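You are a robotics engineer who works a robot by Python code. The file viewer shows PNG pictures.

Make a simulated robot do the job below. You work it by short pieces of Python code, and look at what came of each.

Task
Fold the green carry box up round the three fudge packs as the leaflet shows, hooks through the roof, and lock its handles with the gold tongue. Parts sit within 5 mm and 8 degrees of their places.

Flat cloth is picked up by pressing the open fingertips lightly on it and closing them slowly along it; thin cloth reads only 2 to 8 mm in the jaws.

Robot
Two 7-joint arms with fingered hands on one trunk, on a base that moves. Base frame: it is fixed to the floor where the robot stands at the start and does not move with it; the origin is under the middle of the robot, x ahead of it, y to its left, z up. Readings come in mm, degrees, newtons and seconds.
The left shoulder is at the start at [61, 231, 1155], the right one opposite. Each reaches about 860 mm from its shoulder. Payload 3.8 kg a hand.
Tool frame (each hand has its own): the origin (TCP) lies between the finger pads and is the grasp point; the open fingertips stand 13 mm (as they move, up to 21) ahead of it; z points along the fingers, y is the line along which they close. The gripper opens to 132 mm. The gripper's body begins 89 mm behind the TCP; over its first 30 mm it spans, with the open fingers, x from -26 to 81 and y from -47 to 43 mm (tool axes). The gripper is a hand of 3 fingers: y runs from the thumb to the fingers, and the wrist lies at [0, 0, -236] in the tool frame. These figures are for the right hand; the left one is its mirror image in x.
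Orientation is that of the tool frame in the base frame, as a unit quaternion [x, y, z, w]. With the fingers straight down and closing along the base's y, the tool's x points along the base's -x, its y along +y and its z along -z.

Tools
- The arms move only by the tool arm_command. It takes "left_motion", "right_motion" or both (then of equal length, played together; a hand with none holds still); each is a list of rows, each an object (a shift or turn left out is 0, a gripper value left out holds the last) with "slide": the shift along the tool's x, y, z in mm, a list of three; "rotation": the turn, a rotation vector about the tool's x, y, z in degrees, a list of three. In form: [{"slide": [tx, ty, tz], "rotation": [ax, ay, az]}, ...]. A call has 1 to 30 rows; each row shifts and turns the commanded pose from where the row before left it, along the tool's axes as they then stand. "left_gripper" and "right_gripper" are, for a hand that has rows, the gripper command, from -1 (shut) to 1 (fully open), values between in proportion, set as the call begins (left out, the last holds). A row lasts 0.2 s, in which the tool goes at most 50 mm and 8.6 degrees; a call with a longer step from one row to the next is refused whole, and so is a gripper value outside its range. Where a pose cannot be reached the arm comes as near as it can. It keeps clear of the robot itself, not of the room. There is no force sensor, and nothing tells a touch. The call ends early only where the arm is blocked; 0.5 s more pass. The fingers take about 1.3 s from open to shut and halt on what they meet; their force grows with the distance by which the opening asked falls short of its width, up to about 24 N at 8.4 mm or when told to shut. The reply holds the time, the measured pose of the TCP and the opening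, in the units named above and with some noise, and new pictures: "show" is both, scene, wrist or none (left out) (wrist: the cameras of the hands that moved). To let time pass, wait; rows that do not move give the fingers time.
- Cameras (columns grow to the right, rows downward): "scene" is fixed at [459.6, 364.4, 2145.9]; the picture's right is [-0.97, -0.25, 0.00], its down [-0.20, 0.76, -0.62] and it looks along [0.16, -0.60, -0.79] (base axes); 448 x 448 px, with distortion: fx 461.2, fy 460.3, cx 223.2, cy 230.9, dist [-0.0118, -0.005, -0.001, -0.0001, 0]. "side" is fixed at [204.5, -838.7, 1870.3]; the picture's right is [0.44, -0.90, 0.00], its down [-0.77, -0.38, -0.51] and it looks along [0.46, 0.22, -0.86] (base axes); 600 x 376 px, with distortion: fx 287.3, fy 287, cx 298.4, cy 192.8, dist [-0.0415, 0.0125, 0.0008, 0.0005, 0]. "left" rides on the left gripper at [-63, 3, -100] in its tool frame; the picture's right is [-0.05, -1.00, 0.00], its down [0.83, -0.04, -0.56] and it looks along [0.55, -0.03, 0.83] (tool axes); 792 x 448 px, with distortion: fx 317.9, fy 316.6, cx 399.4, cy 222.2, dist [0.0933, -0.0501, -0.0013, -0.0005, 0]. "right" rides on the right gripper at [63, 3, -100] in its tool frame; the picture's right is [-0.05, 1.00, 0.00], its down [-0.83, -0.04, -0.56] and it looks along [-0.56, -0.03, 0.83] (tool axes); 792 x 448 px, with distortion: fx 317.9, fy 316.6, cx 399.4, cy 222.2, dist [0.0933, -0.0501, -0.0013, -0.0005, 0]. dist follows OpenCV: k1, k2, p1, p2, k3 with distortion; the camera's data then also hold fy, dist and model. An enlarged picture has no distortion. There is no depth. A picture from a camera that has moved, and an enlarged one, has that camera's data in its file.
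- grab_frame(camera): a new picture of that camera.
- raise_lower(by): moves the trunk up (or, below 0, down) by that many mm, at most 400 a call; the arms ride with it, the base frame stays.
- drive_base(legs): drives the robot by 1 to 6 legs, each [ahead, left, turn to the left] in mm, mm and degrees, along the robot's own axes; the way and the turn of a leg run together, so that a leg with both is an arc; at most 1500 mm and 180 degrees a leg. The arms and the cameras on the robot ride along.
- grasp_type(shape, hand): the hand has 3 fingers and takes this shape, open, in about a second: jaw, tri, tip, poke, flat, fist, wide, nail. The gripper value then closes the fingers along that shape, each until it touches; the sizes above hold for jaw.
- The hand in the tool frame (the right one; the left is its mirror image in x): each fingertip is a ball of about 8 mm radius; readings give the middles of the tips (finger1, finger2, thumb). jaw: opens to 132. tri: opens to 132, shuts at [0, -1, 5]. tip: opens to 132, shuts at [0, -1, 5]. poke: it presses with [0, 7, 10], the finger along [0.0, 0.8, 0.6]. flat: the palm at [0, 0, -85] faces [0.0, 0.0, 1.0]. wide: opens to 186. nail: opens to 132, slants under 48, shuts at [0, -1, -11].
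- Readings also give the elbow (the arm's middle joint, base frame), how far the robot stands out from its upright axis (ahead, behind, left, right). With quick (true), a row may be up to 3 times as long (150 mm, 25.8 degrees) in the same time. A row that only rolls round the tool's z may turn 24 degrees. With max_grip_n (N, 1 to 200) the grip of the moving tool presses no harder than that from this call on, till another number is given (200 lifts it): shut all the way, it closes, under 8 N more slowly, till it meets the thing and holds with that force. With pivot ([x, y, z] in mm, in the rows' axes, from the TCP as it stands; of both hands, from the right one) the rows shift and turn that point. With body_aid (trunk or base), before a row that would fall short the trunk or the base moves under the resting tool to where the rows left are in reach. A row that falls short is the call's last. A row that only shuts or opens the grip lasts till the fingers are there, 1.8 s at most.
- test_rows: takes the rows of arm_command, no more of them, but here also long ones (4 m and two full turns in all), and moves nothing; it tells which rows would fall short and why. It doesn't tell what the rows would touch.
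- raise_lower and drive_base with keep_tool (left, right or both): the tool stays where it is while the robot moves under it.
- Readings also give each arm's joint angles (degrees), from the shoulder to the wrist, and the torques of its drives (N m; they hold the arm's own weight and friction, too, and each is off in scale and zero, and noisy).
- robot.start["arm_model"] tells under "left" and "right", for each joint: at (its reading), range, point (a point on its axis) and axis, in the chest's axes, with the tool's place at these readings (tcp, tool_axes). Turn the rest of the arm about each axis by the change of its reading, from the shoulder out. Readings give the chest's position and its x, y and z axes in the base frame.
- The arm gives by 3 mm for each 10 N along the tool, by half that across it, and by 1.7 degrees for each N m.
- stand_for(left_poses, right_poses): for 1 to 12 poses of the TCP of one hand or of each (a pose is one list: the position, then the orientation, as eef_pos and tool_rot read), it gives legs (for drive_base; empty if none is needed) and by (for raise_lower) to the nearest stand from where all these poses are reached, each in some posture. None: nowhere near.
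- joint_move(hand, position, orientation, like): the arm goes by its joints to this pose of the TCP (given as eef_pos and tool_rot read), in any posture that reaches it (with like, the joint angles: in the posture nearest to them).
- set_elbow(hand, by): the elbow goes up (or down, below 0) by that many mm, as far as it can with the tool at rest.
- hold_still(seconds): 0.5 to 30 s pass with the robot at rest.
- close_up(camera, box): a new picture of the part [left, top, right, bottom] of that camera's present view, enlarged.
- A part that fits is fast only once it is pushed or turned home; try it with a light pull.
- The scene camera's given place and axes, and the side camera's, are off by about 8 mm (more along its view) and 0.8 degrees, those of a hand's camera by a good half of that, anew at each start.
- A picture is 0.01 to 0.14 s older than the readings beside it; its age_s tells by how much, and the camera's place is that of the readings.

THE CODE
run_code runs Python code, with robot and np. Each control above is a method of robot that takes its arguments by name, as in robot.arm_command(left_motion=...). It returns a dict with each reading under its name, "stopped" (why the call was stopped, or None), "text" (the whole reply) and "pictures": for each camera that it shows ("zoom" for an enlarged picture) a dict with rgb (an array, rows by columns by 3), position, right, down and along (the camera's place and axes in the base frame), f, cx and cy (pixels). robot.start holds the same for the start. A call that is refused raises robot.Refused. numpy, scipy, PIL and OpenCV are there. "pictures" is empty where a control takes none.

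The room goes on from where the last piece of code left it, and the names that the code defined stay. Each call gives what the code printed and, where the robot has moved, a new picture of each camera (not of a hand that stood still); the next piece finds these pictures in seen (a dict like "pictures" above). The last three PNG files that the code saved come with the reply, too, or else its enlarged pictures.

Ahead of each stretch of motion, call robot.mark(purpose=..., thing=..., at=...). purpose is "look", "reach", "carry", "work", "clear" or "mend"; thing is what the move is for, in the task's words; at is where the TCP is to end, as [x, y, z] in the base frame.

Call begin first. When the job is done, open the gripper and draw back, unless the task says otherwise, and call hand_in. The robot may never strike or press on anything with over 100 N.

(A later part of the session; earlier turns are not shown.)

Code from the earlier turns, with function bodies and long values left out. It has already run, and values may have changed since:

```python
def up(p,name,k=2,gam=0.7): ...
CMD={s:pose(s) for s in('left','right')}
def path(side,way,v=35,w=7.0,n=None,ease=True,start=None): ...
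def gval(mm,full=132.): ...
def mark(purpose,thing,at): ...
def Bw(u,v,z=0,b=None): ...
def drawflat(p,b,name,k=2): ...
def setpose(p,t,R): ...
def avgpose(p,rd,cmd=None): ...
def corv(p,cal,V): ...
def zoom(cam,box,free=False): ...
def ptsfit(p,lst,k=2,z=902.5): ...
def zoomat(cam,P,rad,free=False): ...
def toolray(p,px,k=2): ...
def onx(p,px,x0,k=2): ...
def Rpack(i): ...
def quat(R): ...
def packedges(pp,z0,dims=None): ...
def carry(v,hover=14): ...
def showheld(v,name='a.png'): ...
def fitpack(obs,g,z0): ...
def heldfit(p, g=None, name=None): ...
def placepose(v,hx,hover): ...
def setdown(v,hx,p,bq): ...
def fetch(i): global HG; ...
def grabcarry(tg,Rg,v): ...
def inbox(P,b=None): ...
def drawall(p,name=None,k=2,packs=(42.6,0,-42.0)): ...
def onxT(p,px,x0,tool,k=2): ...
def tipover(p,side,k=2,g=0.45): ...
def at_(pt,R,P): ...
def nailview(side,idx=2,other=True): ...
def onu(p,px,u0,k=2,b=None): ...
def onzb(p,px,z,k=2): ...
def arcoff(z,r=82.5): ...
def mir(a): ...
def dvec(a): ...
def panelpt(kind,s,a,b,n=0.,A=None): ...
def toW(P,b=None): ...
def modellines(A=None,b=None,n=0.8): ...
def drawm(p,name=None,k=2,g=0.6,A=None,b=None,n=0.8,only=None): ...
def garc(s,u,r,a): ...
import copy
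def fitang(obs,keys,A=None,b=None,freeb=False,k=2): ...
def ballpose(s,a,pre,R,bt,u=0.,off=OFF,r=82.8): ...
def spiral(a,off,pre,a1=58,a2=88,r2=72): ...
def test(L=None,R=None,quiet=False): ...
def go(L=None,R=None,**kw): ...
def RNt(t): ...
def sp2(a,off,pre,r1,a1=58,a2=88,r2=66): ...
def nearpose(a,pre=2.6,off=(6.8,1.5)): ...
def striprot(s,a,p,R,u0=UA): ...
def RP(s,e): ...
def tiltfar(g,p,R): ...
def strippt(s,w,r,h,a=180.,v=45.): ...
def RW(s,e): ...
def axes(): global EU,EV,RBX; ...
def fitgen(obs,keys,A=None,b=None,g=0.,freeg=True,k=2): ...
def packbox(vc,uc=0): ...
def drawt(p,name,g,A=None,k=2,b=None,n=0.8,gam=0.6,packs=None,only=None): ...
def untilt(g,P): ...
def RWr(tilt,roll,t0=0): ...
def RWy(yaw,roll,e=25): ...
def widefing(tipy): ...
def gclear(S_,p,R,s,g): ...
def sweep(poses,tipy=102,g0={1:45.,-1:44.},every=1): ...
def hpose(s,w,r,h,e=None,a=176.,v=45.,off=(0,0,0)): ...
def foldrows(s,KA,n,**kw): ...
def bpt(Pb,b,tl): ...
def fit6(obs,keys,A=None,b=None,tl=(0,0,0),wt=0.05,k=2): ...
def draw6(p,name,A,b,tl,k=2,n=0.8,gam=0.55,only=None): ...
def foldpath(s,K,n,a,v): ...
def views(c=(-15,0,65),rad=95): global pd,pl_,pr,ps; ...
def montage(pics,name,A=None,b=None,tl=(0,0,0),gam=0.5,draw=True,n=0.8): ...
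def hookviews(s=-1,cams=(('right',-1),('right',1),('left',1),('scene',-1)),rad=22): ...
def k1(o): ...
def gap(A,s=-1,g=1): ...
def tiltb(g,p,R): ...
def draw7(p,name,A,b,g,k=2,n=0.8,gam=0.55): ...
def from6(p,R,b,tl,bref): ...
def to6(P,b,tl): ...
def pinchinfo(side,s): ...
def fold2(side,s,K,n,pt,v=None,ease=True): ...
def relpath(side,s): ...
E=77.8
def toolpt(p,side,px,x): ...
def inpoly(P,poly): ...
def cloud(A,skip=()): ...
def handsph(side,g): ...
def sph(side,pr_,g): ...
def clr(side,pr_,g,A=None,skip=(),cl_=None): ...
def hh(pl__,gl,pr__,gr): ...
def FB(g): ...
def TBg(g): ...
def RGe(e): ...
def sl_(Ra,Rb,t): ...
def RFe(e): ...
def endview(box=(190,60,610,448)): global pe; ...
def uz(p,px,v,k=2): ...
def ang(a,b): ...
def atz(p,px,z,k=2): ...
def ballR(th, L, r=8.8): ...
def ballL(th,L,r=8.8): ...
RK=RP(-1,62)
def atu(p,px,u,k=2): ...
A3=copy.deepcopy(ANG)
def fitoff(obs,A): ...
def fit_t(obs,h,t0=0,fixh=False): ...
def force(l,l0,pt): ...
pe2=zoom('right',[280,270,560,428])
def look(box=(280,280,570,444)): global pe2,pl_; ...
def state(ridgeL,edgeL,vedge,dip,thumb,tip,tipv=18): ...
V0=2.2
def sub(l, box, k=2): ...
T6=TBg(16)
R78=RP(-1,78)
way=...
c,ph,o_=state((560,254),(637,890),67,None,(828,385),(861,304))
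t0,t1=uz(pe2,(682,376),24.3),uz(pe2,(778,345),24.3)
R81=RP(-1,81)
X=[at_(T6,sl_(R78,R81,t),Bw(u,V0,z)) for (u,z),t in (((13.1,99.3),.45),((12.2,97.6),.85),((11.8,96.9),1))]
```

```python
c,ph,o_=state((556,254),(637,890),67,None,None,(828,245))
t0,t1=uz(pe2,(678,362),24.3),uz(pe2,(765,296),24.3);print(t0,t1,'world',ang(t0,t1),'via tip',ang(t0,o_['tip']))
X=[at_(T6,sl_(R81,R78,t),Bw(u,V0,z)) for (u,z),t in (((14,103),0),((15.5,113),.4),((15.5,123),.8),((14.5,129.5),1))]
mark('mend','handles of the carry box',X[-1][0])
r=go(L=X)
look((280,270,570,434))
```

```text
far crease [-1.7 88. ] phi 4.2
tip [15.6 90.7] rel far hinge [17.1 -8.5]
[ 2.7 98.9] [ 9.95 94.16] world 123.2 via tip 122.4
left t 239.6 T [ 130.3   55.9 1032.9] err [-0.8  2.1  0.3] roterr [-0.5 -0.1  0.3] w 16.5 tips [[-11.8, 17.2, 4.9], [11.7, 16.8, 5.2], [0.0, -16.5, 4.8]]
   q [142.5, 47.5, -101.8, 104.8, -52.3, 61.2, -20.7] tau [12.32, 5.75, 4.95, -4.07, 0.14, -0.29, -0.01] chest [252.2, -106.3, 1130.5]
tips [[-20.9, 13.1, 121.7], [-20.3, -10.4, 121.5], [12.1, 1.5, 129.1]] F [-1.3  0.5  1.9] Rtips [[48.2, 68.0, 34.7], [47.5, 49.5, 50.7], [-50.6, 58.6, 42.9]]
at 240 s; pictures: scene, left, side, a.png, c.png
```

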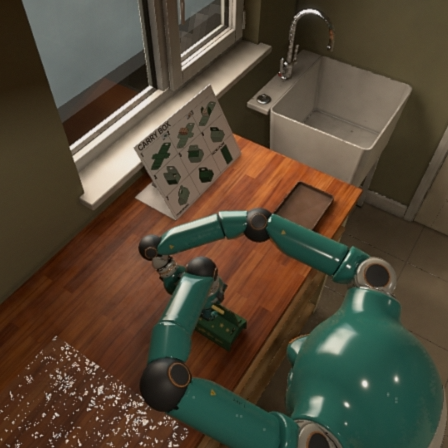

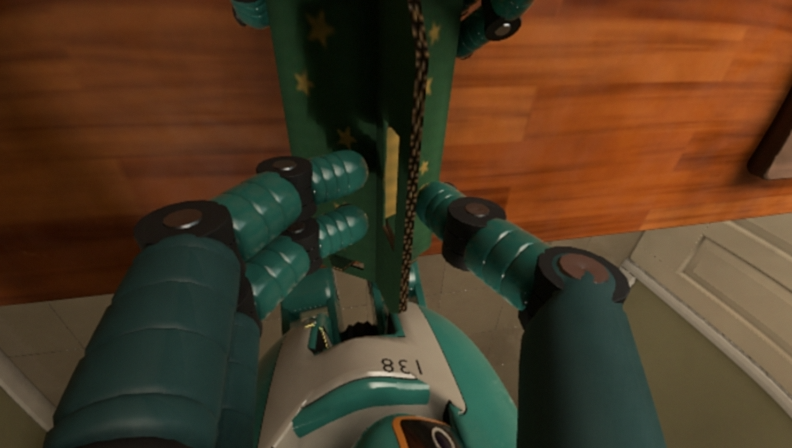

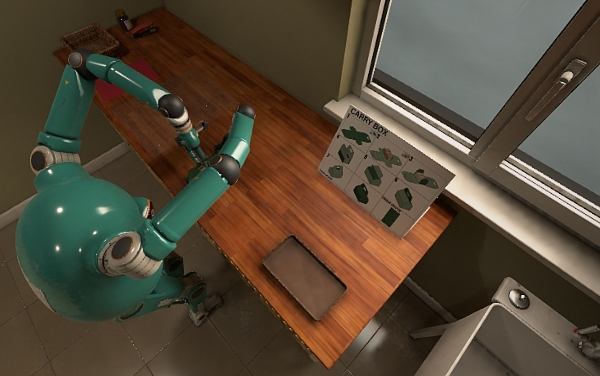

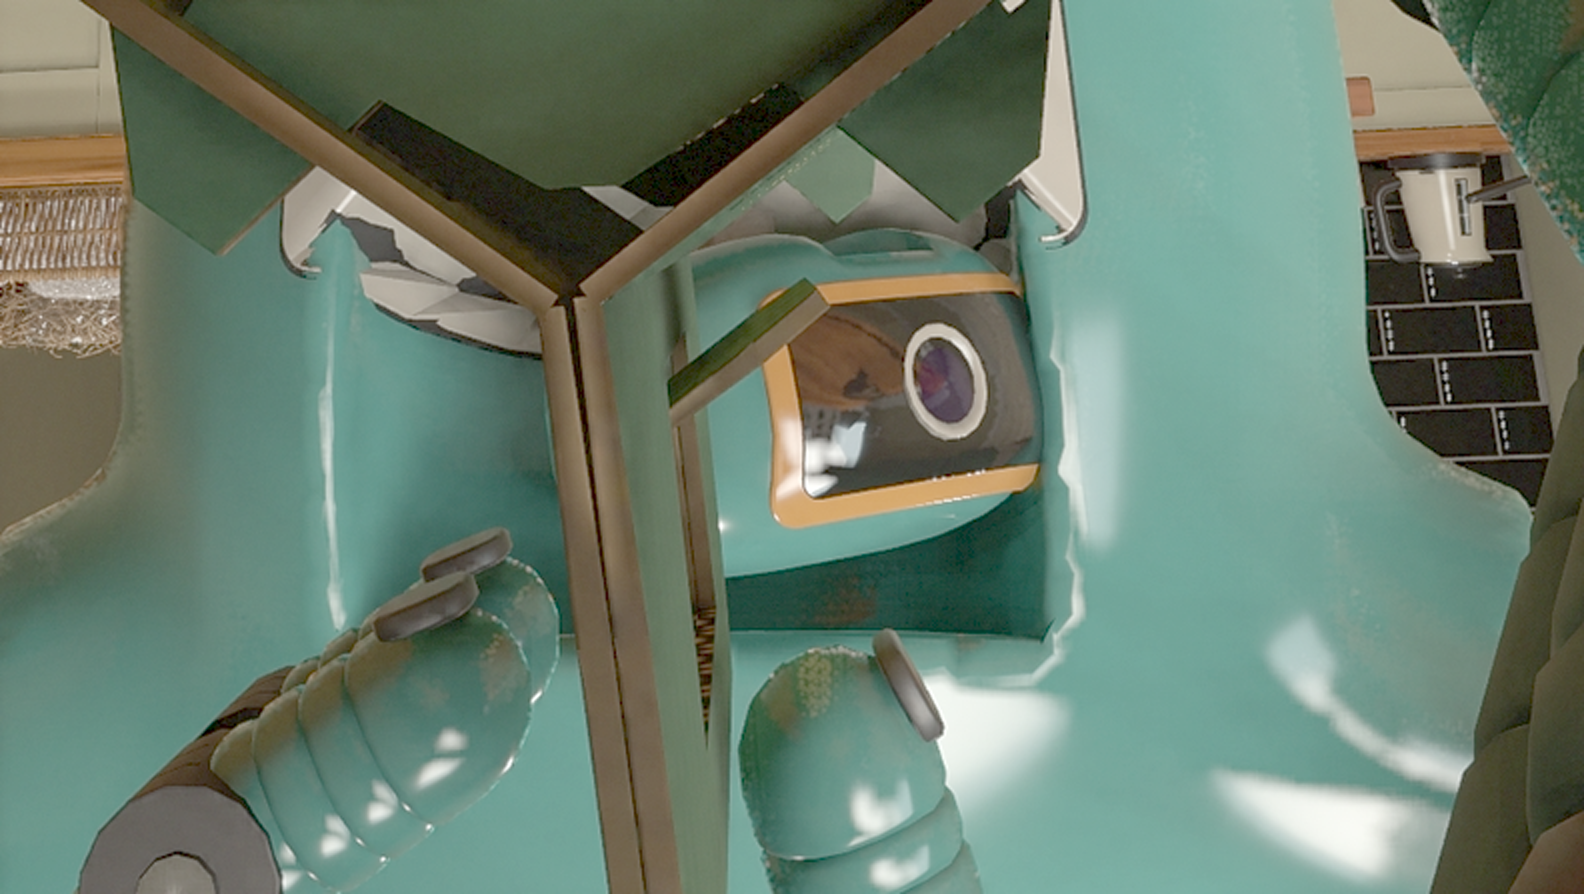

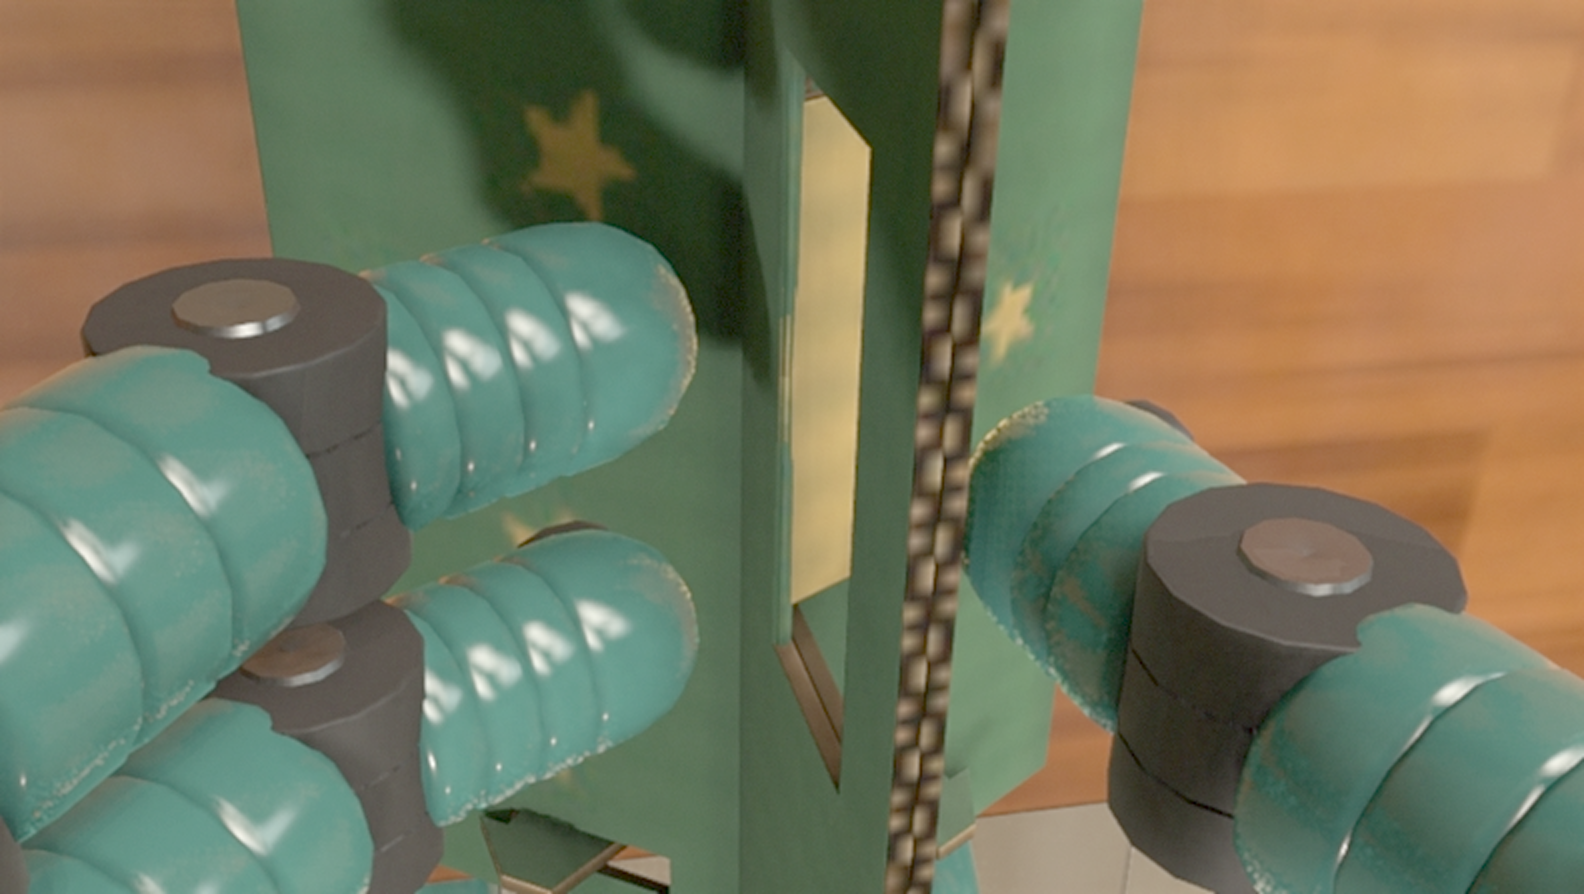

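```python
c,ph,o_=state((553,307),(625,890),68,None,None,(824,296))
t0,t1=uz(pe2,(675,413),24.3),uz(pe2,(761,349),24.3);print('tongue world',ang(t0,t1),'via tip',ang(t0,o_['tip']))
pf0=zoom('right',[200,50,600,448])
p0,R0=CMD['left'];print(inbox(p0))
wayL=[(p0+Bw(0,0,32)-Bw(0,0,0),R0),(Bw(-45,8,205),sl_(R0,RP(-1,52),.4)),(Bw(-150,30,215),RP(-1,52))]
XL=path('left',wayL,v=35,w=7)
A4=copy.deepcopy(A3);A4['h']={1:86,-1:94};A4['t']=119;C=cloud(A4)
print([(clr('left',x,min(70,17+20*(i+1)),cl_=C)[0],hh(x,70,CMD['right'],84)[0]) for i,x in enumerate(XL)])
mark('clear','green carry box',XL[-1][0])
r=go(L=XL,R=[CMD['right']],gl=gval(70),gr=gval(86))
pf1=zoom('right',[200,50,600,448]);pe2=zoom('right',[250,230,560,405]);up(pe2,'a.png',2,.45)
montage([pf0,pf1],'b.png',draw=False,gam=.45)
```

```text
far crease [-2.9 88.1] phi 4.0
tip [14.2 90.6] rel far hinge [16.9 -8.7]
tongue world 122.7 via tip 122.7
[ -2.96   2.2  129.88]
[(13.7, 72.3), (34.8, 85.5), (61.3, 96.9), (77.7, 107.6), (93.4, 118.8), (115.6, 126.8), (136.0, 133.9), (146.6, 138.4)]
left t 241.7 T [ 162.4  203.  1116.1] err [ 0.2  2.9 -1.6] roterr [-0.2  0.1 -0.1] w 69.8 tips [[-11.3, 43.2, 6.2], [12.3, 43.4, 5.4], [-0.7, -43.8, 5.0]]
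   q [130.7, 81.1, -92.2, 103.5, -36.1, 67.1, -52.3] tau [11.25, 0.49, 5.48, -2.43, 0.41, -0.53, 0.02] chest [254.3, -106.1, 1129.2]
right t 241.7 T [190.8  47.7 948.8] err [ 1.  -1.2  0.7] roterr [ 0.2 -0.   0.1] w 86.3 tips [[11.8, 49.7, 5.1], [-11.8, 50.4, 6.1], [0.3, -52.6, 4.2]]
   q [117.2, 29.6, -100.7, 51.1, -36.2, 105.2, -42.1] tau [18.89, 5.47, 3.72, -1.88, 0.15, 0.64, 0.03] chest [254.3, -106.1, 1129.2]
at 242 s; pictures: scene, right, left, side, a.png, b.png
```

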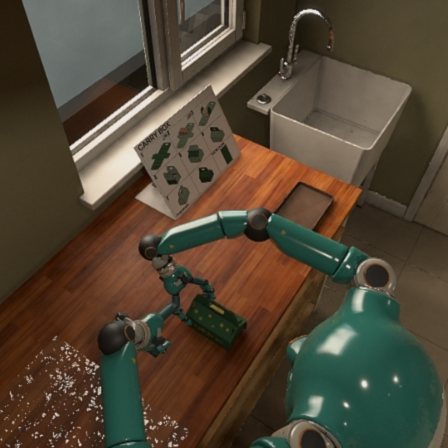

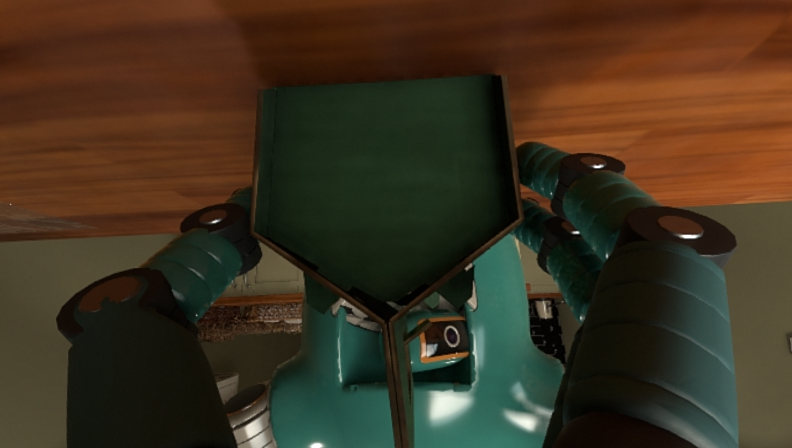

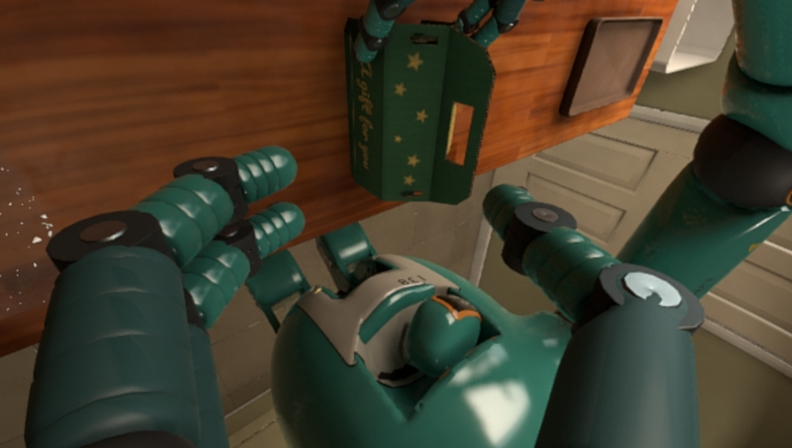

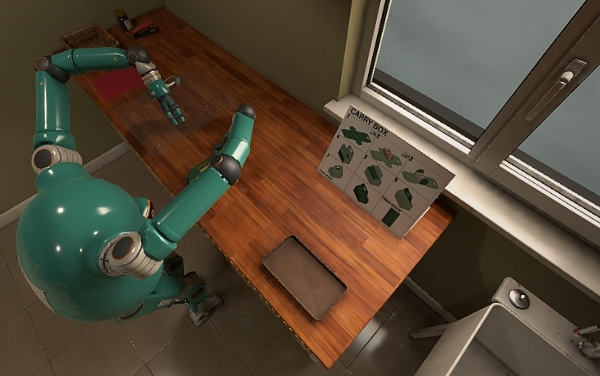

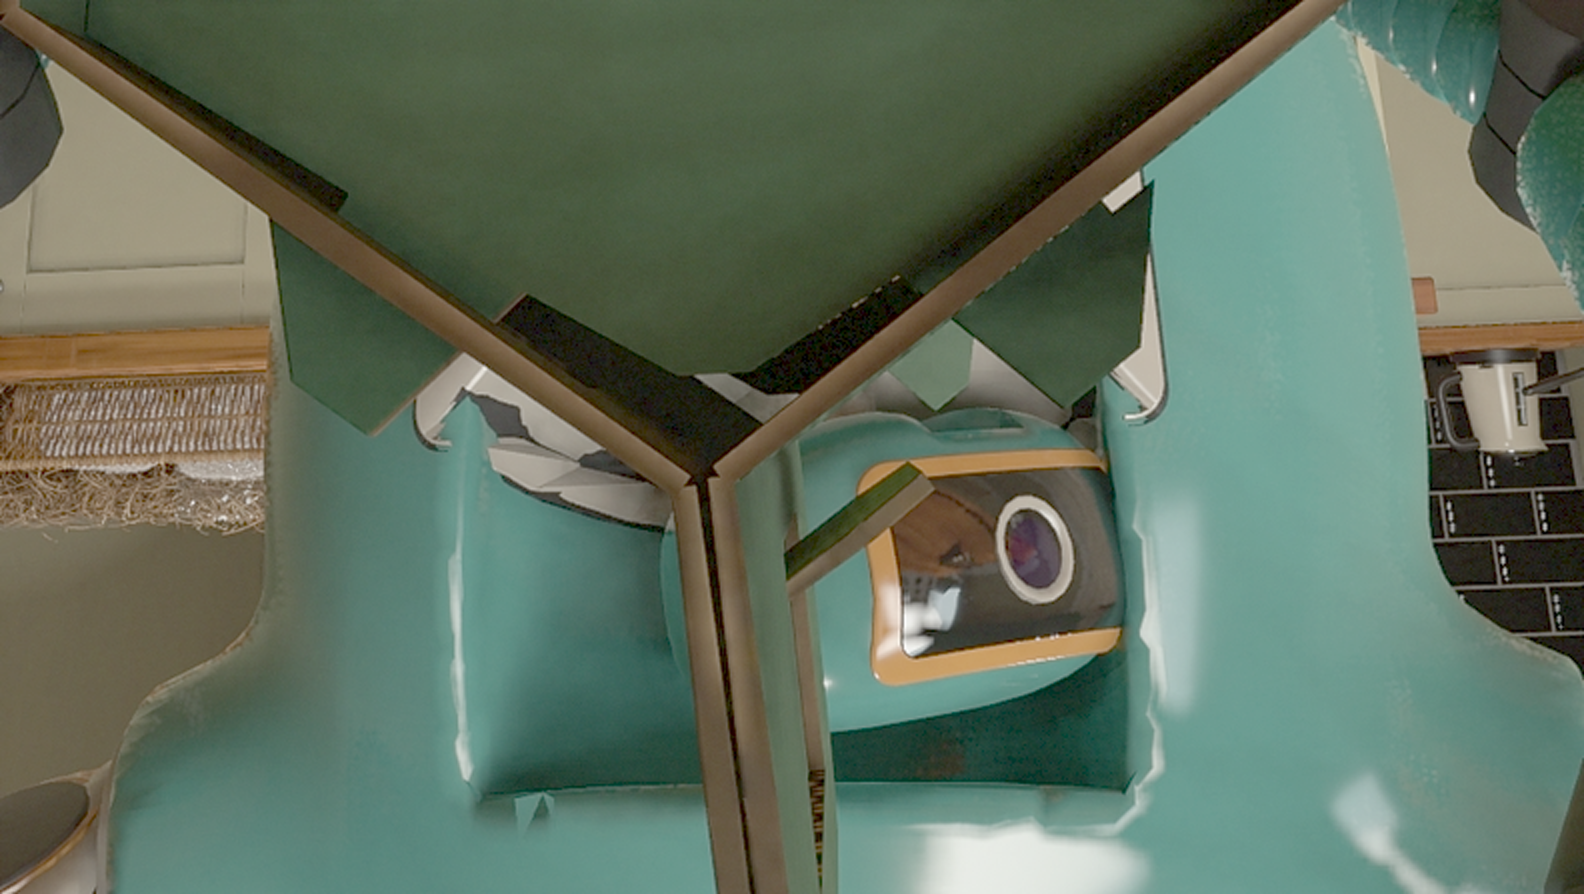

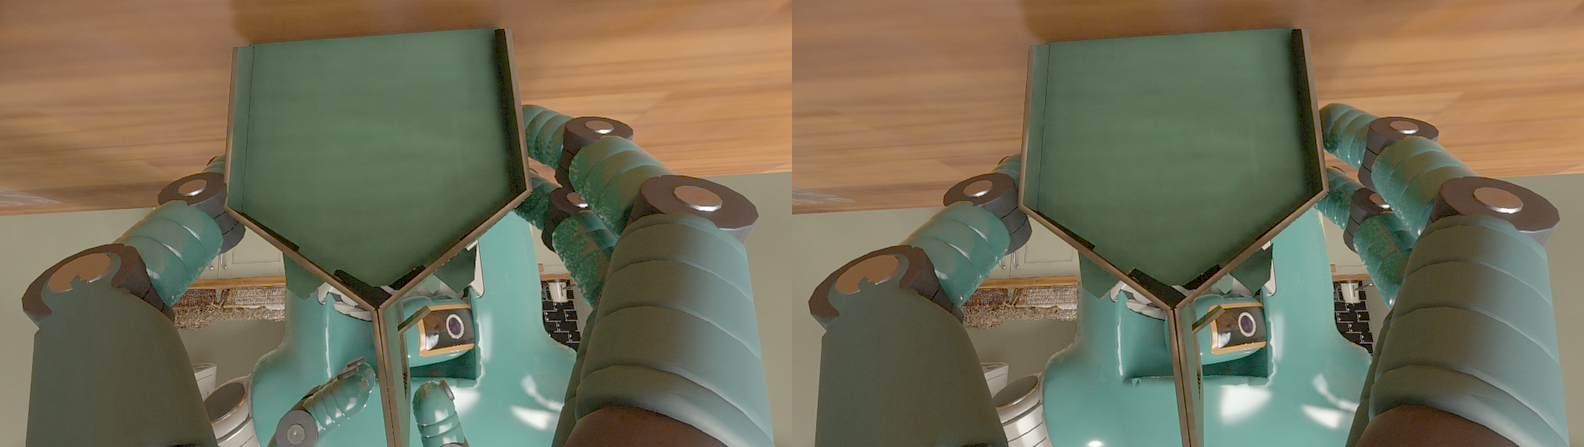

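```python
r=go(R=[CMD['right']],gr=gval(92))
pf2=zoom('right',[200,50,600,448])
r=go(R=[CMD['right']],gr=gval(118))
pf3=zoom('right',[200,50,600,448]);montage([pf2,pf3],'b.png',draw=False,gam=.45)
pe2=zoom('right',[240,215,600,448]);up(pe2,'a.png',2,.45)
```

```text
right t 242.3 T [190.9  47.1 948.7] err [ 1.1 -1.8  0.6] roterr [ 0.1  0.1 -0. ] w 91.6 tips [[12.1, 54.3, 6.5], [-11.9, 54.0, 6.3], [-0.2, -54.0, 5.2]]
   q [117.2, 29.6, -100.7, 51.1, -36.2, 105.2, -42.1] tau [18.86, 5.0, 4.27, -1.82, 0.43, 0.4, 0.03] chest [254.3, -106.3, 1129.2]
right t 243.4 T [190.8  47.3 948.8] err [ 1.1 -1.6  0.7] roterr [ 0.1  0.1 -0. ] w 118.7 tips [[12.2, 65.0, 5.8], [-11.8, 67.3, 5.5], [0.3, -68.8, 4.0]]
   q [117.2, 29.6, -100.7, 51.1, -36.2, 105.2, -42.1] tau [18.99, 4.47, 4.32, -1.9, 0.41, 0.4, 0.01] chest [254.3, -106.3, 1129.2]
at 243 s; pictures: scene, right, side, b.png, a.png
```

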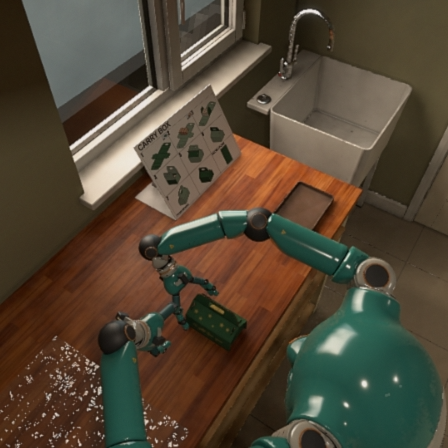

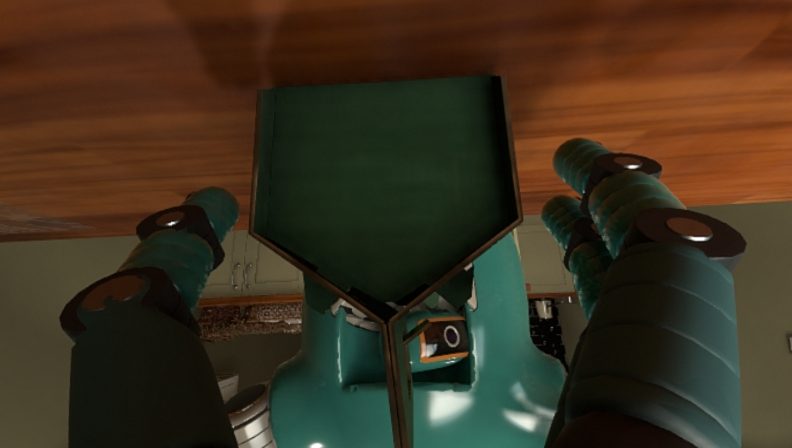

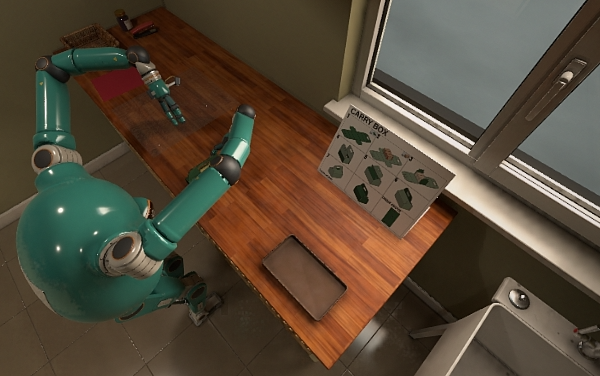

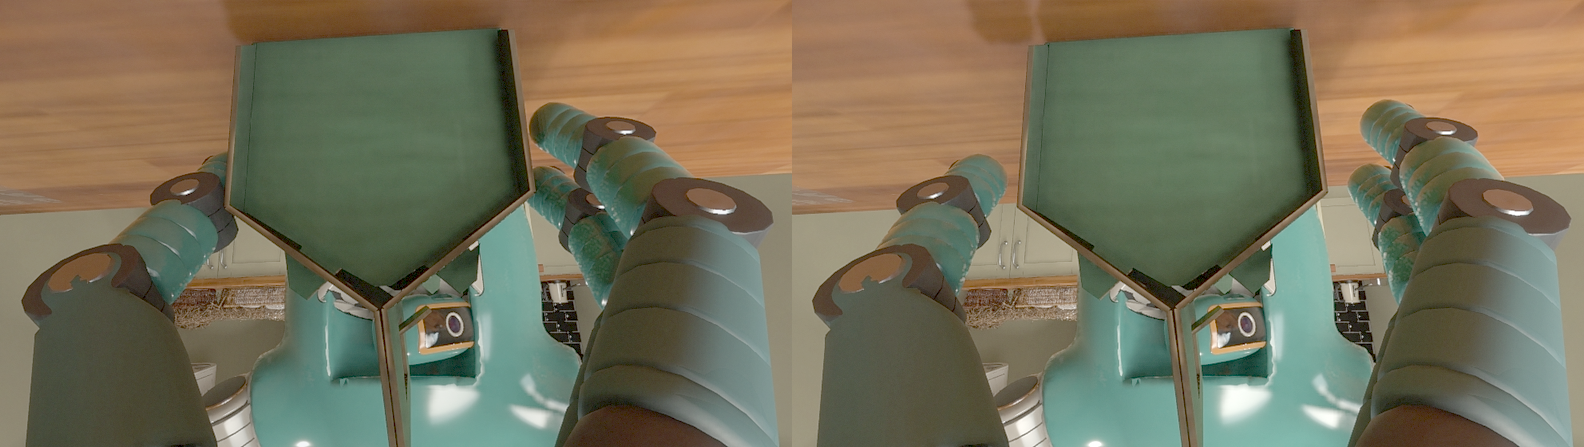

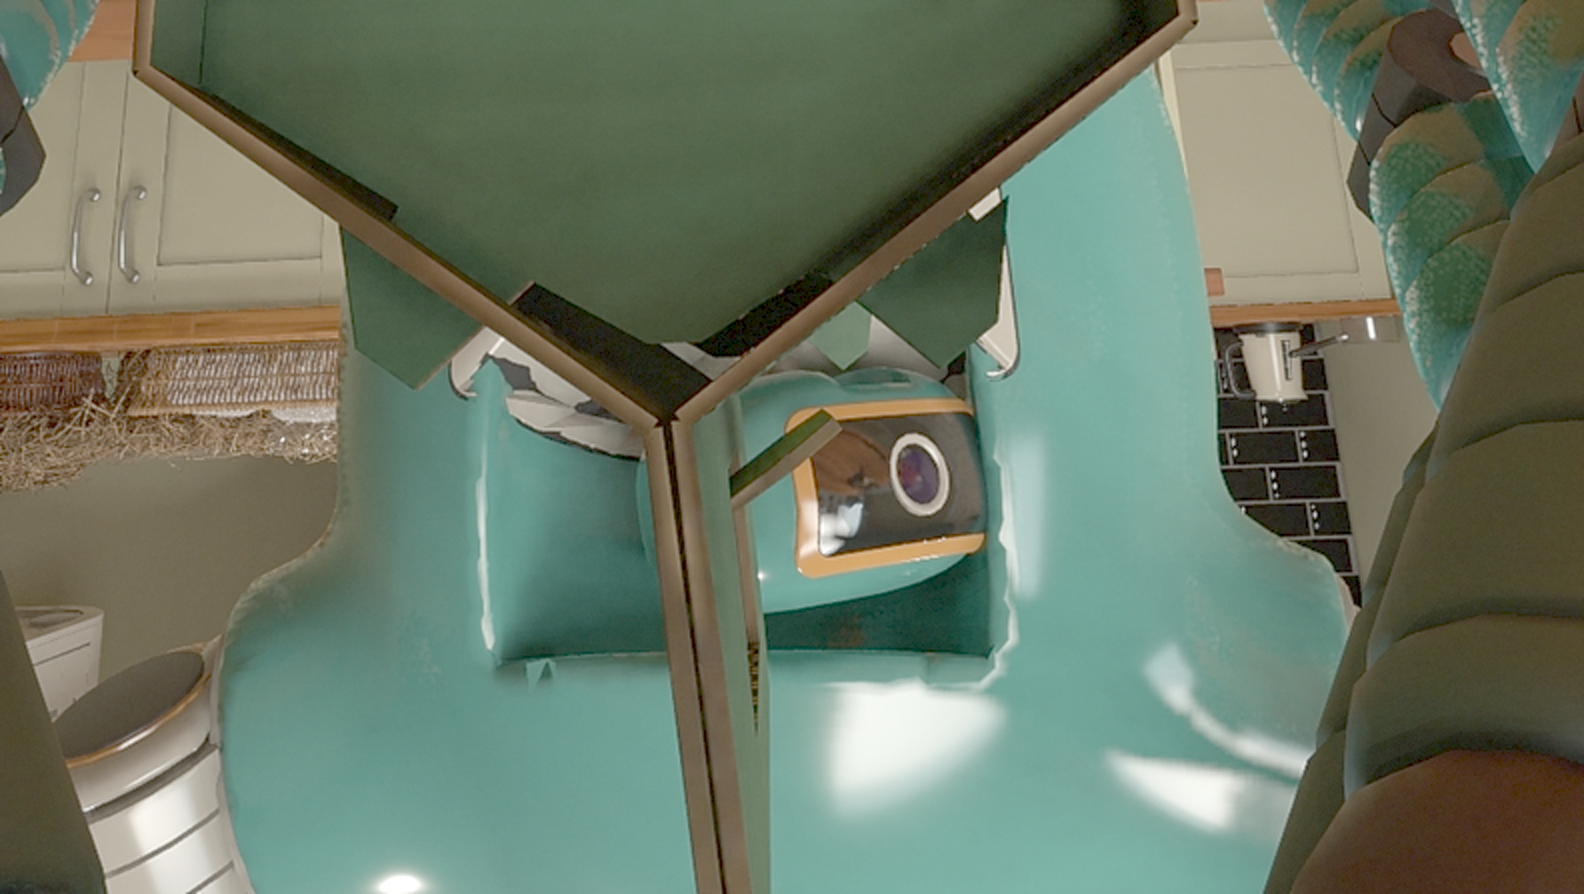

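```python
a=[uz(pe2,(659,428),E),uz(pe2,(709,890),67),uz(pe2,(684,420),E),uz(pe2,(737,890),67),uz(pe2,(143,70),E),uz(pe2,(1190,18),E)]
print(np.round(a,1),'handles',ang(a[0],a[1]),ang(a[2],a[3]),'roofs',ang(a[4],a[0]),ang(a[5],a[2]),'tongue',ang(uz(pe2,(735,502),24.3),uz(pe2,(836,423),18.3)))
Rg=CMD['right'][1];Re=RP(1,55)
wayR=[(Bw(0,78,74),Rg),(Bw(12,94,122),sl_(Rg,Re,.2)),(Bw(65,90,185),sl_(Rg,Re,.6)),(Bw(165,50,215),Re)]
XR=path('right',wayR,v=32,w=7)
ck=[(clr('right',x,118,cl_=C)[0],hh(CMD['left'],70,x,118)[0]) for x in XR];print(ck)
if np.min(ck)>4:
    mark('clear','green carry box',XR[-1][0])
    r=go(R=XR)
    ps=zoomat('scene',Bw(0,0,75),100);pd=zoomat('side',Bw(0,0,75),100);pr=zoomat('right',Bw(0,0,80),95);pl_=zoomat('left',Bw(0,0,80),95)
    montage([ps,pd,pr,pl_],'a.png',draw=False,gam=.6)
    hv=[zoomat(c,Bw(s*22,g*68,78),r_) for c,s,g,r_ in (('right',1,1,22),('right',1,-1,22),('left',-1,1,22),('left',-1,-1,22))]
    montage([h for h in hv if h is not None],'b.png',draw=False)
```

```text
[[ -1.5  88.2]
 [  0.5 122.1]
 [  0.4  87.7]
 [  2.6 122.2]
 [-43.1  58.6]
 [ 41.9  58.5]] handles 3.3 3.6 roofs 54.7 -54.9 tongue 122.7
[(14.5, 139.6), (16.4, 136.9), (31.9, 126.5), (53.7, 117.1), (54.4, 110.5), (60.9, 108.6), (70.6, 114.8), (82.6, 128.3), (98.6, 147.5), (119.2, 172.3), (137.2, 194.1), (146.3, 205.1)]
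right t 246.3 T [ 174.8 -116.6 1117. ] err [-0.2 -1.3 -0.7] roterr [-0.2  0.1 -0. ] w 118.4 tips [[12.2, 65.0, 5.8], [-11.8, 67.3, 5.5], [0.1, -68.3, 3.8]]
   q [127.4, 94.5, -87.5, 107.8, -42.4, 72.7, -45.8] tau [10.21, -1.21, 6.02, -2.39, 0.42, -0.29, -0.04] chest [254.2, -106.3, 1129.3]
at 246 s; pictures: scene, right, side, a.png, b.png
```

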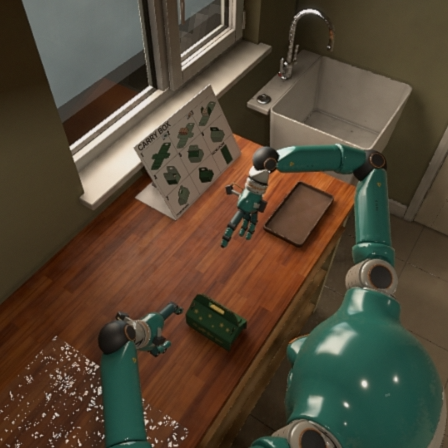

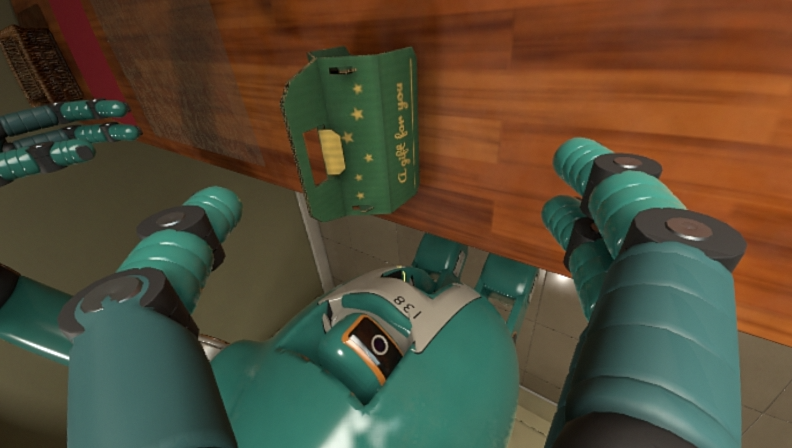

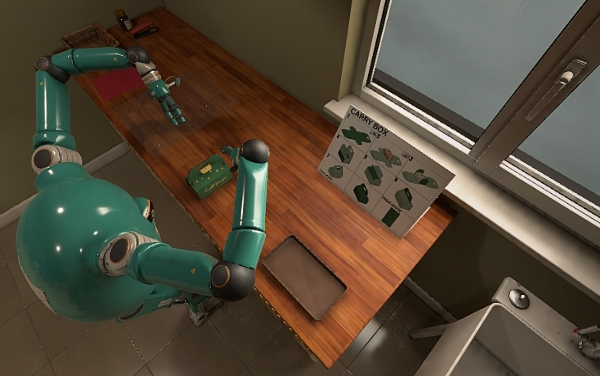

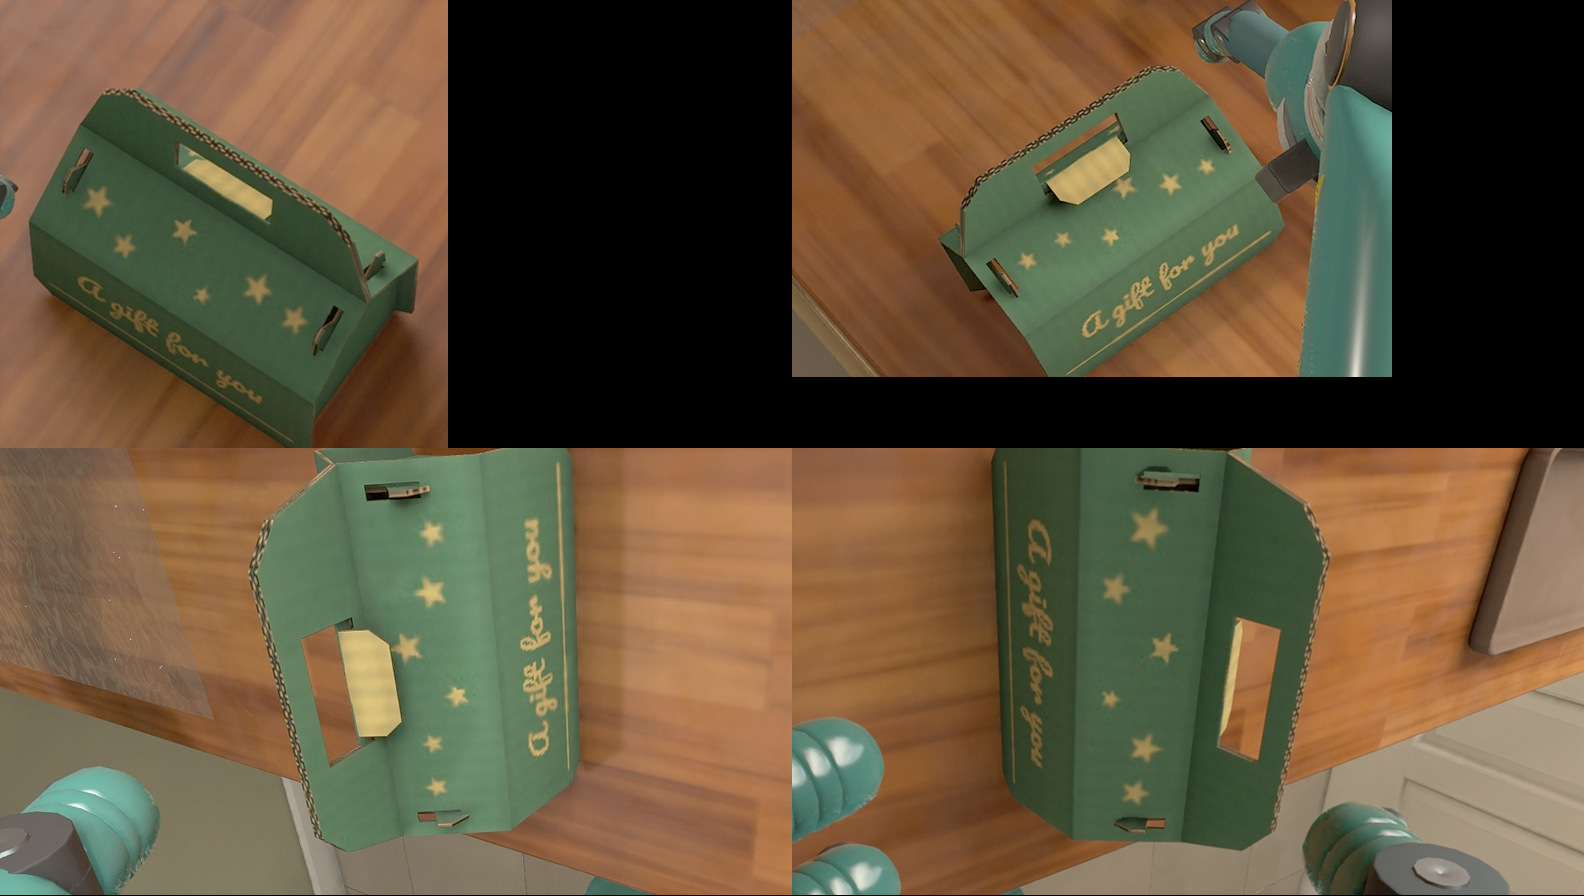

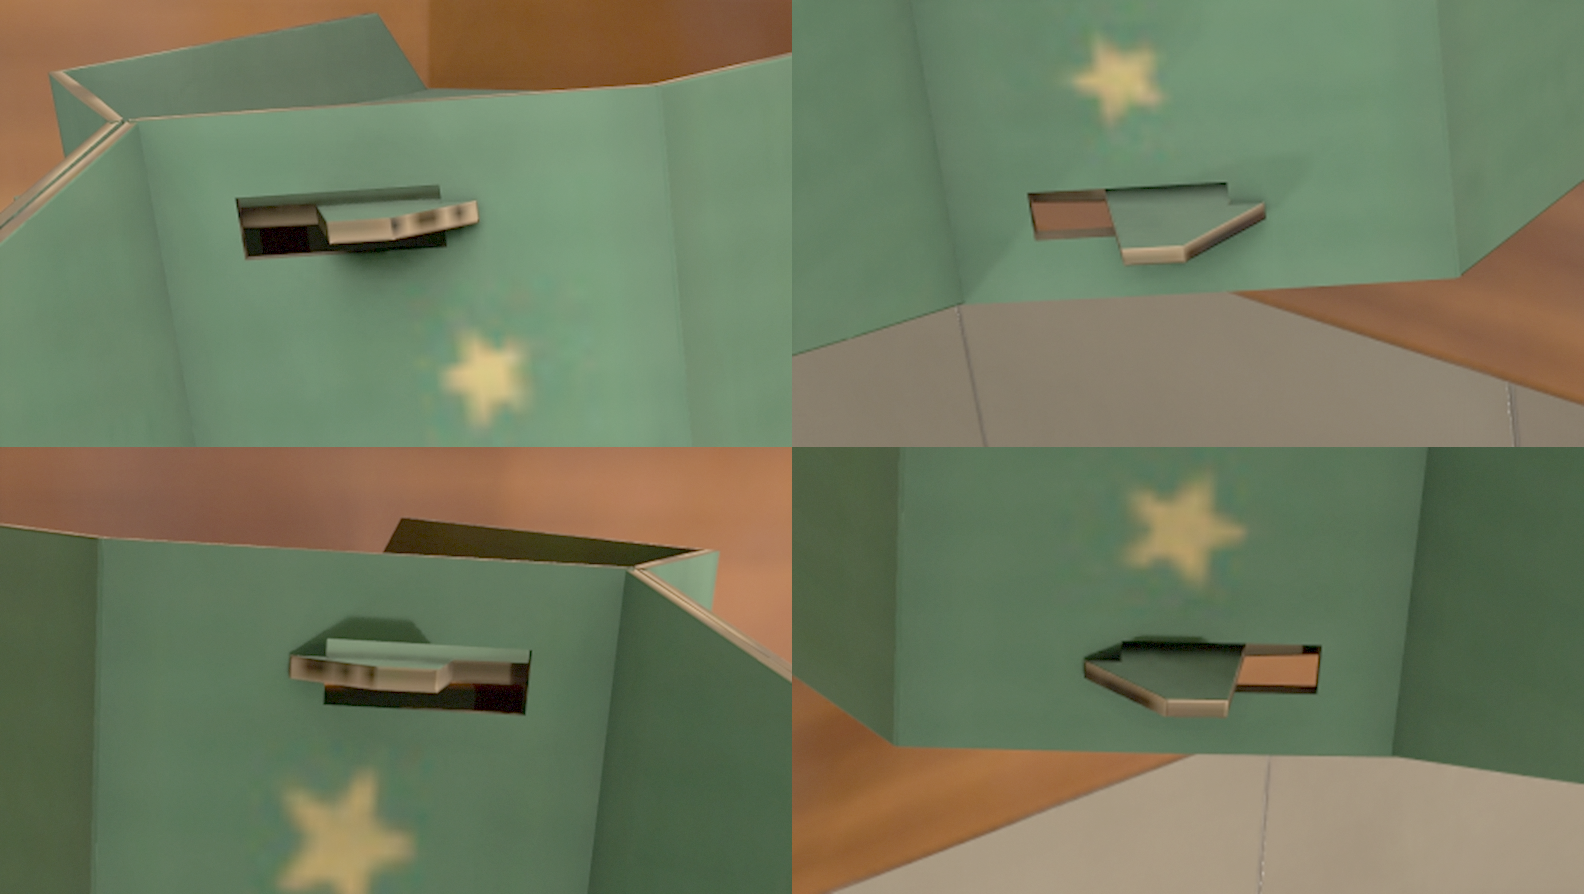

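Request:
hand_in()

```text
Handed in.
```

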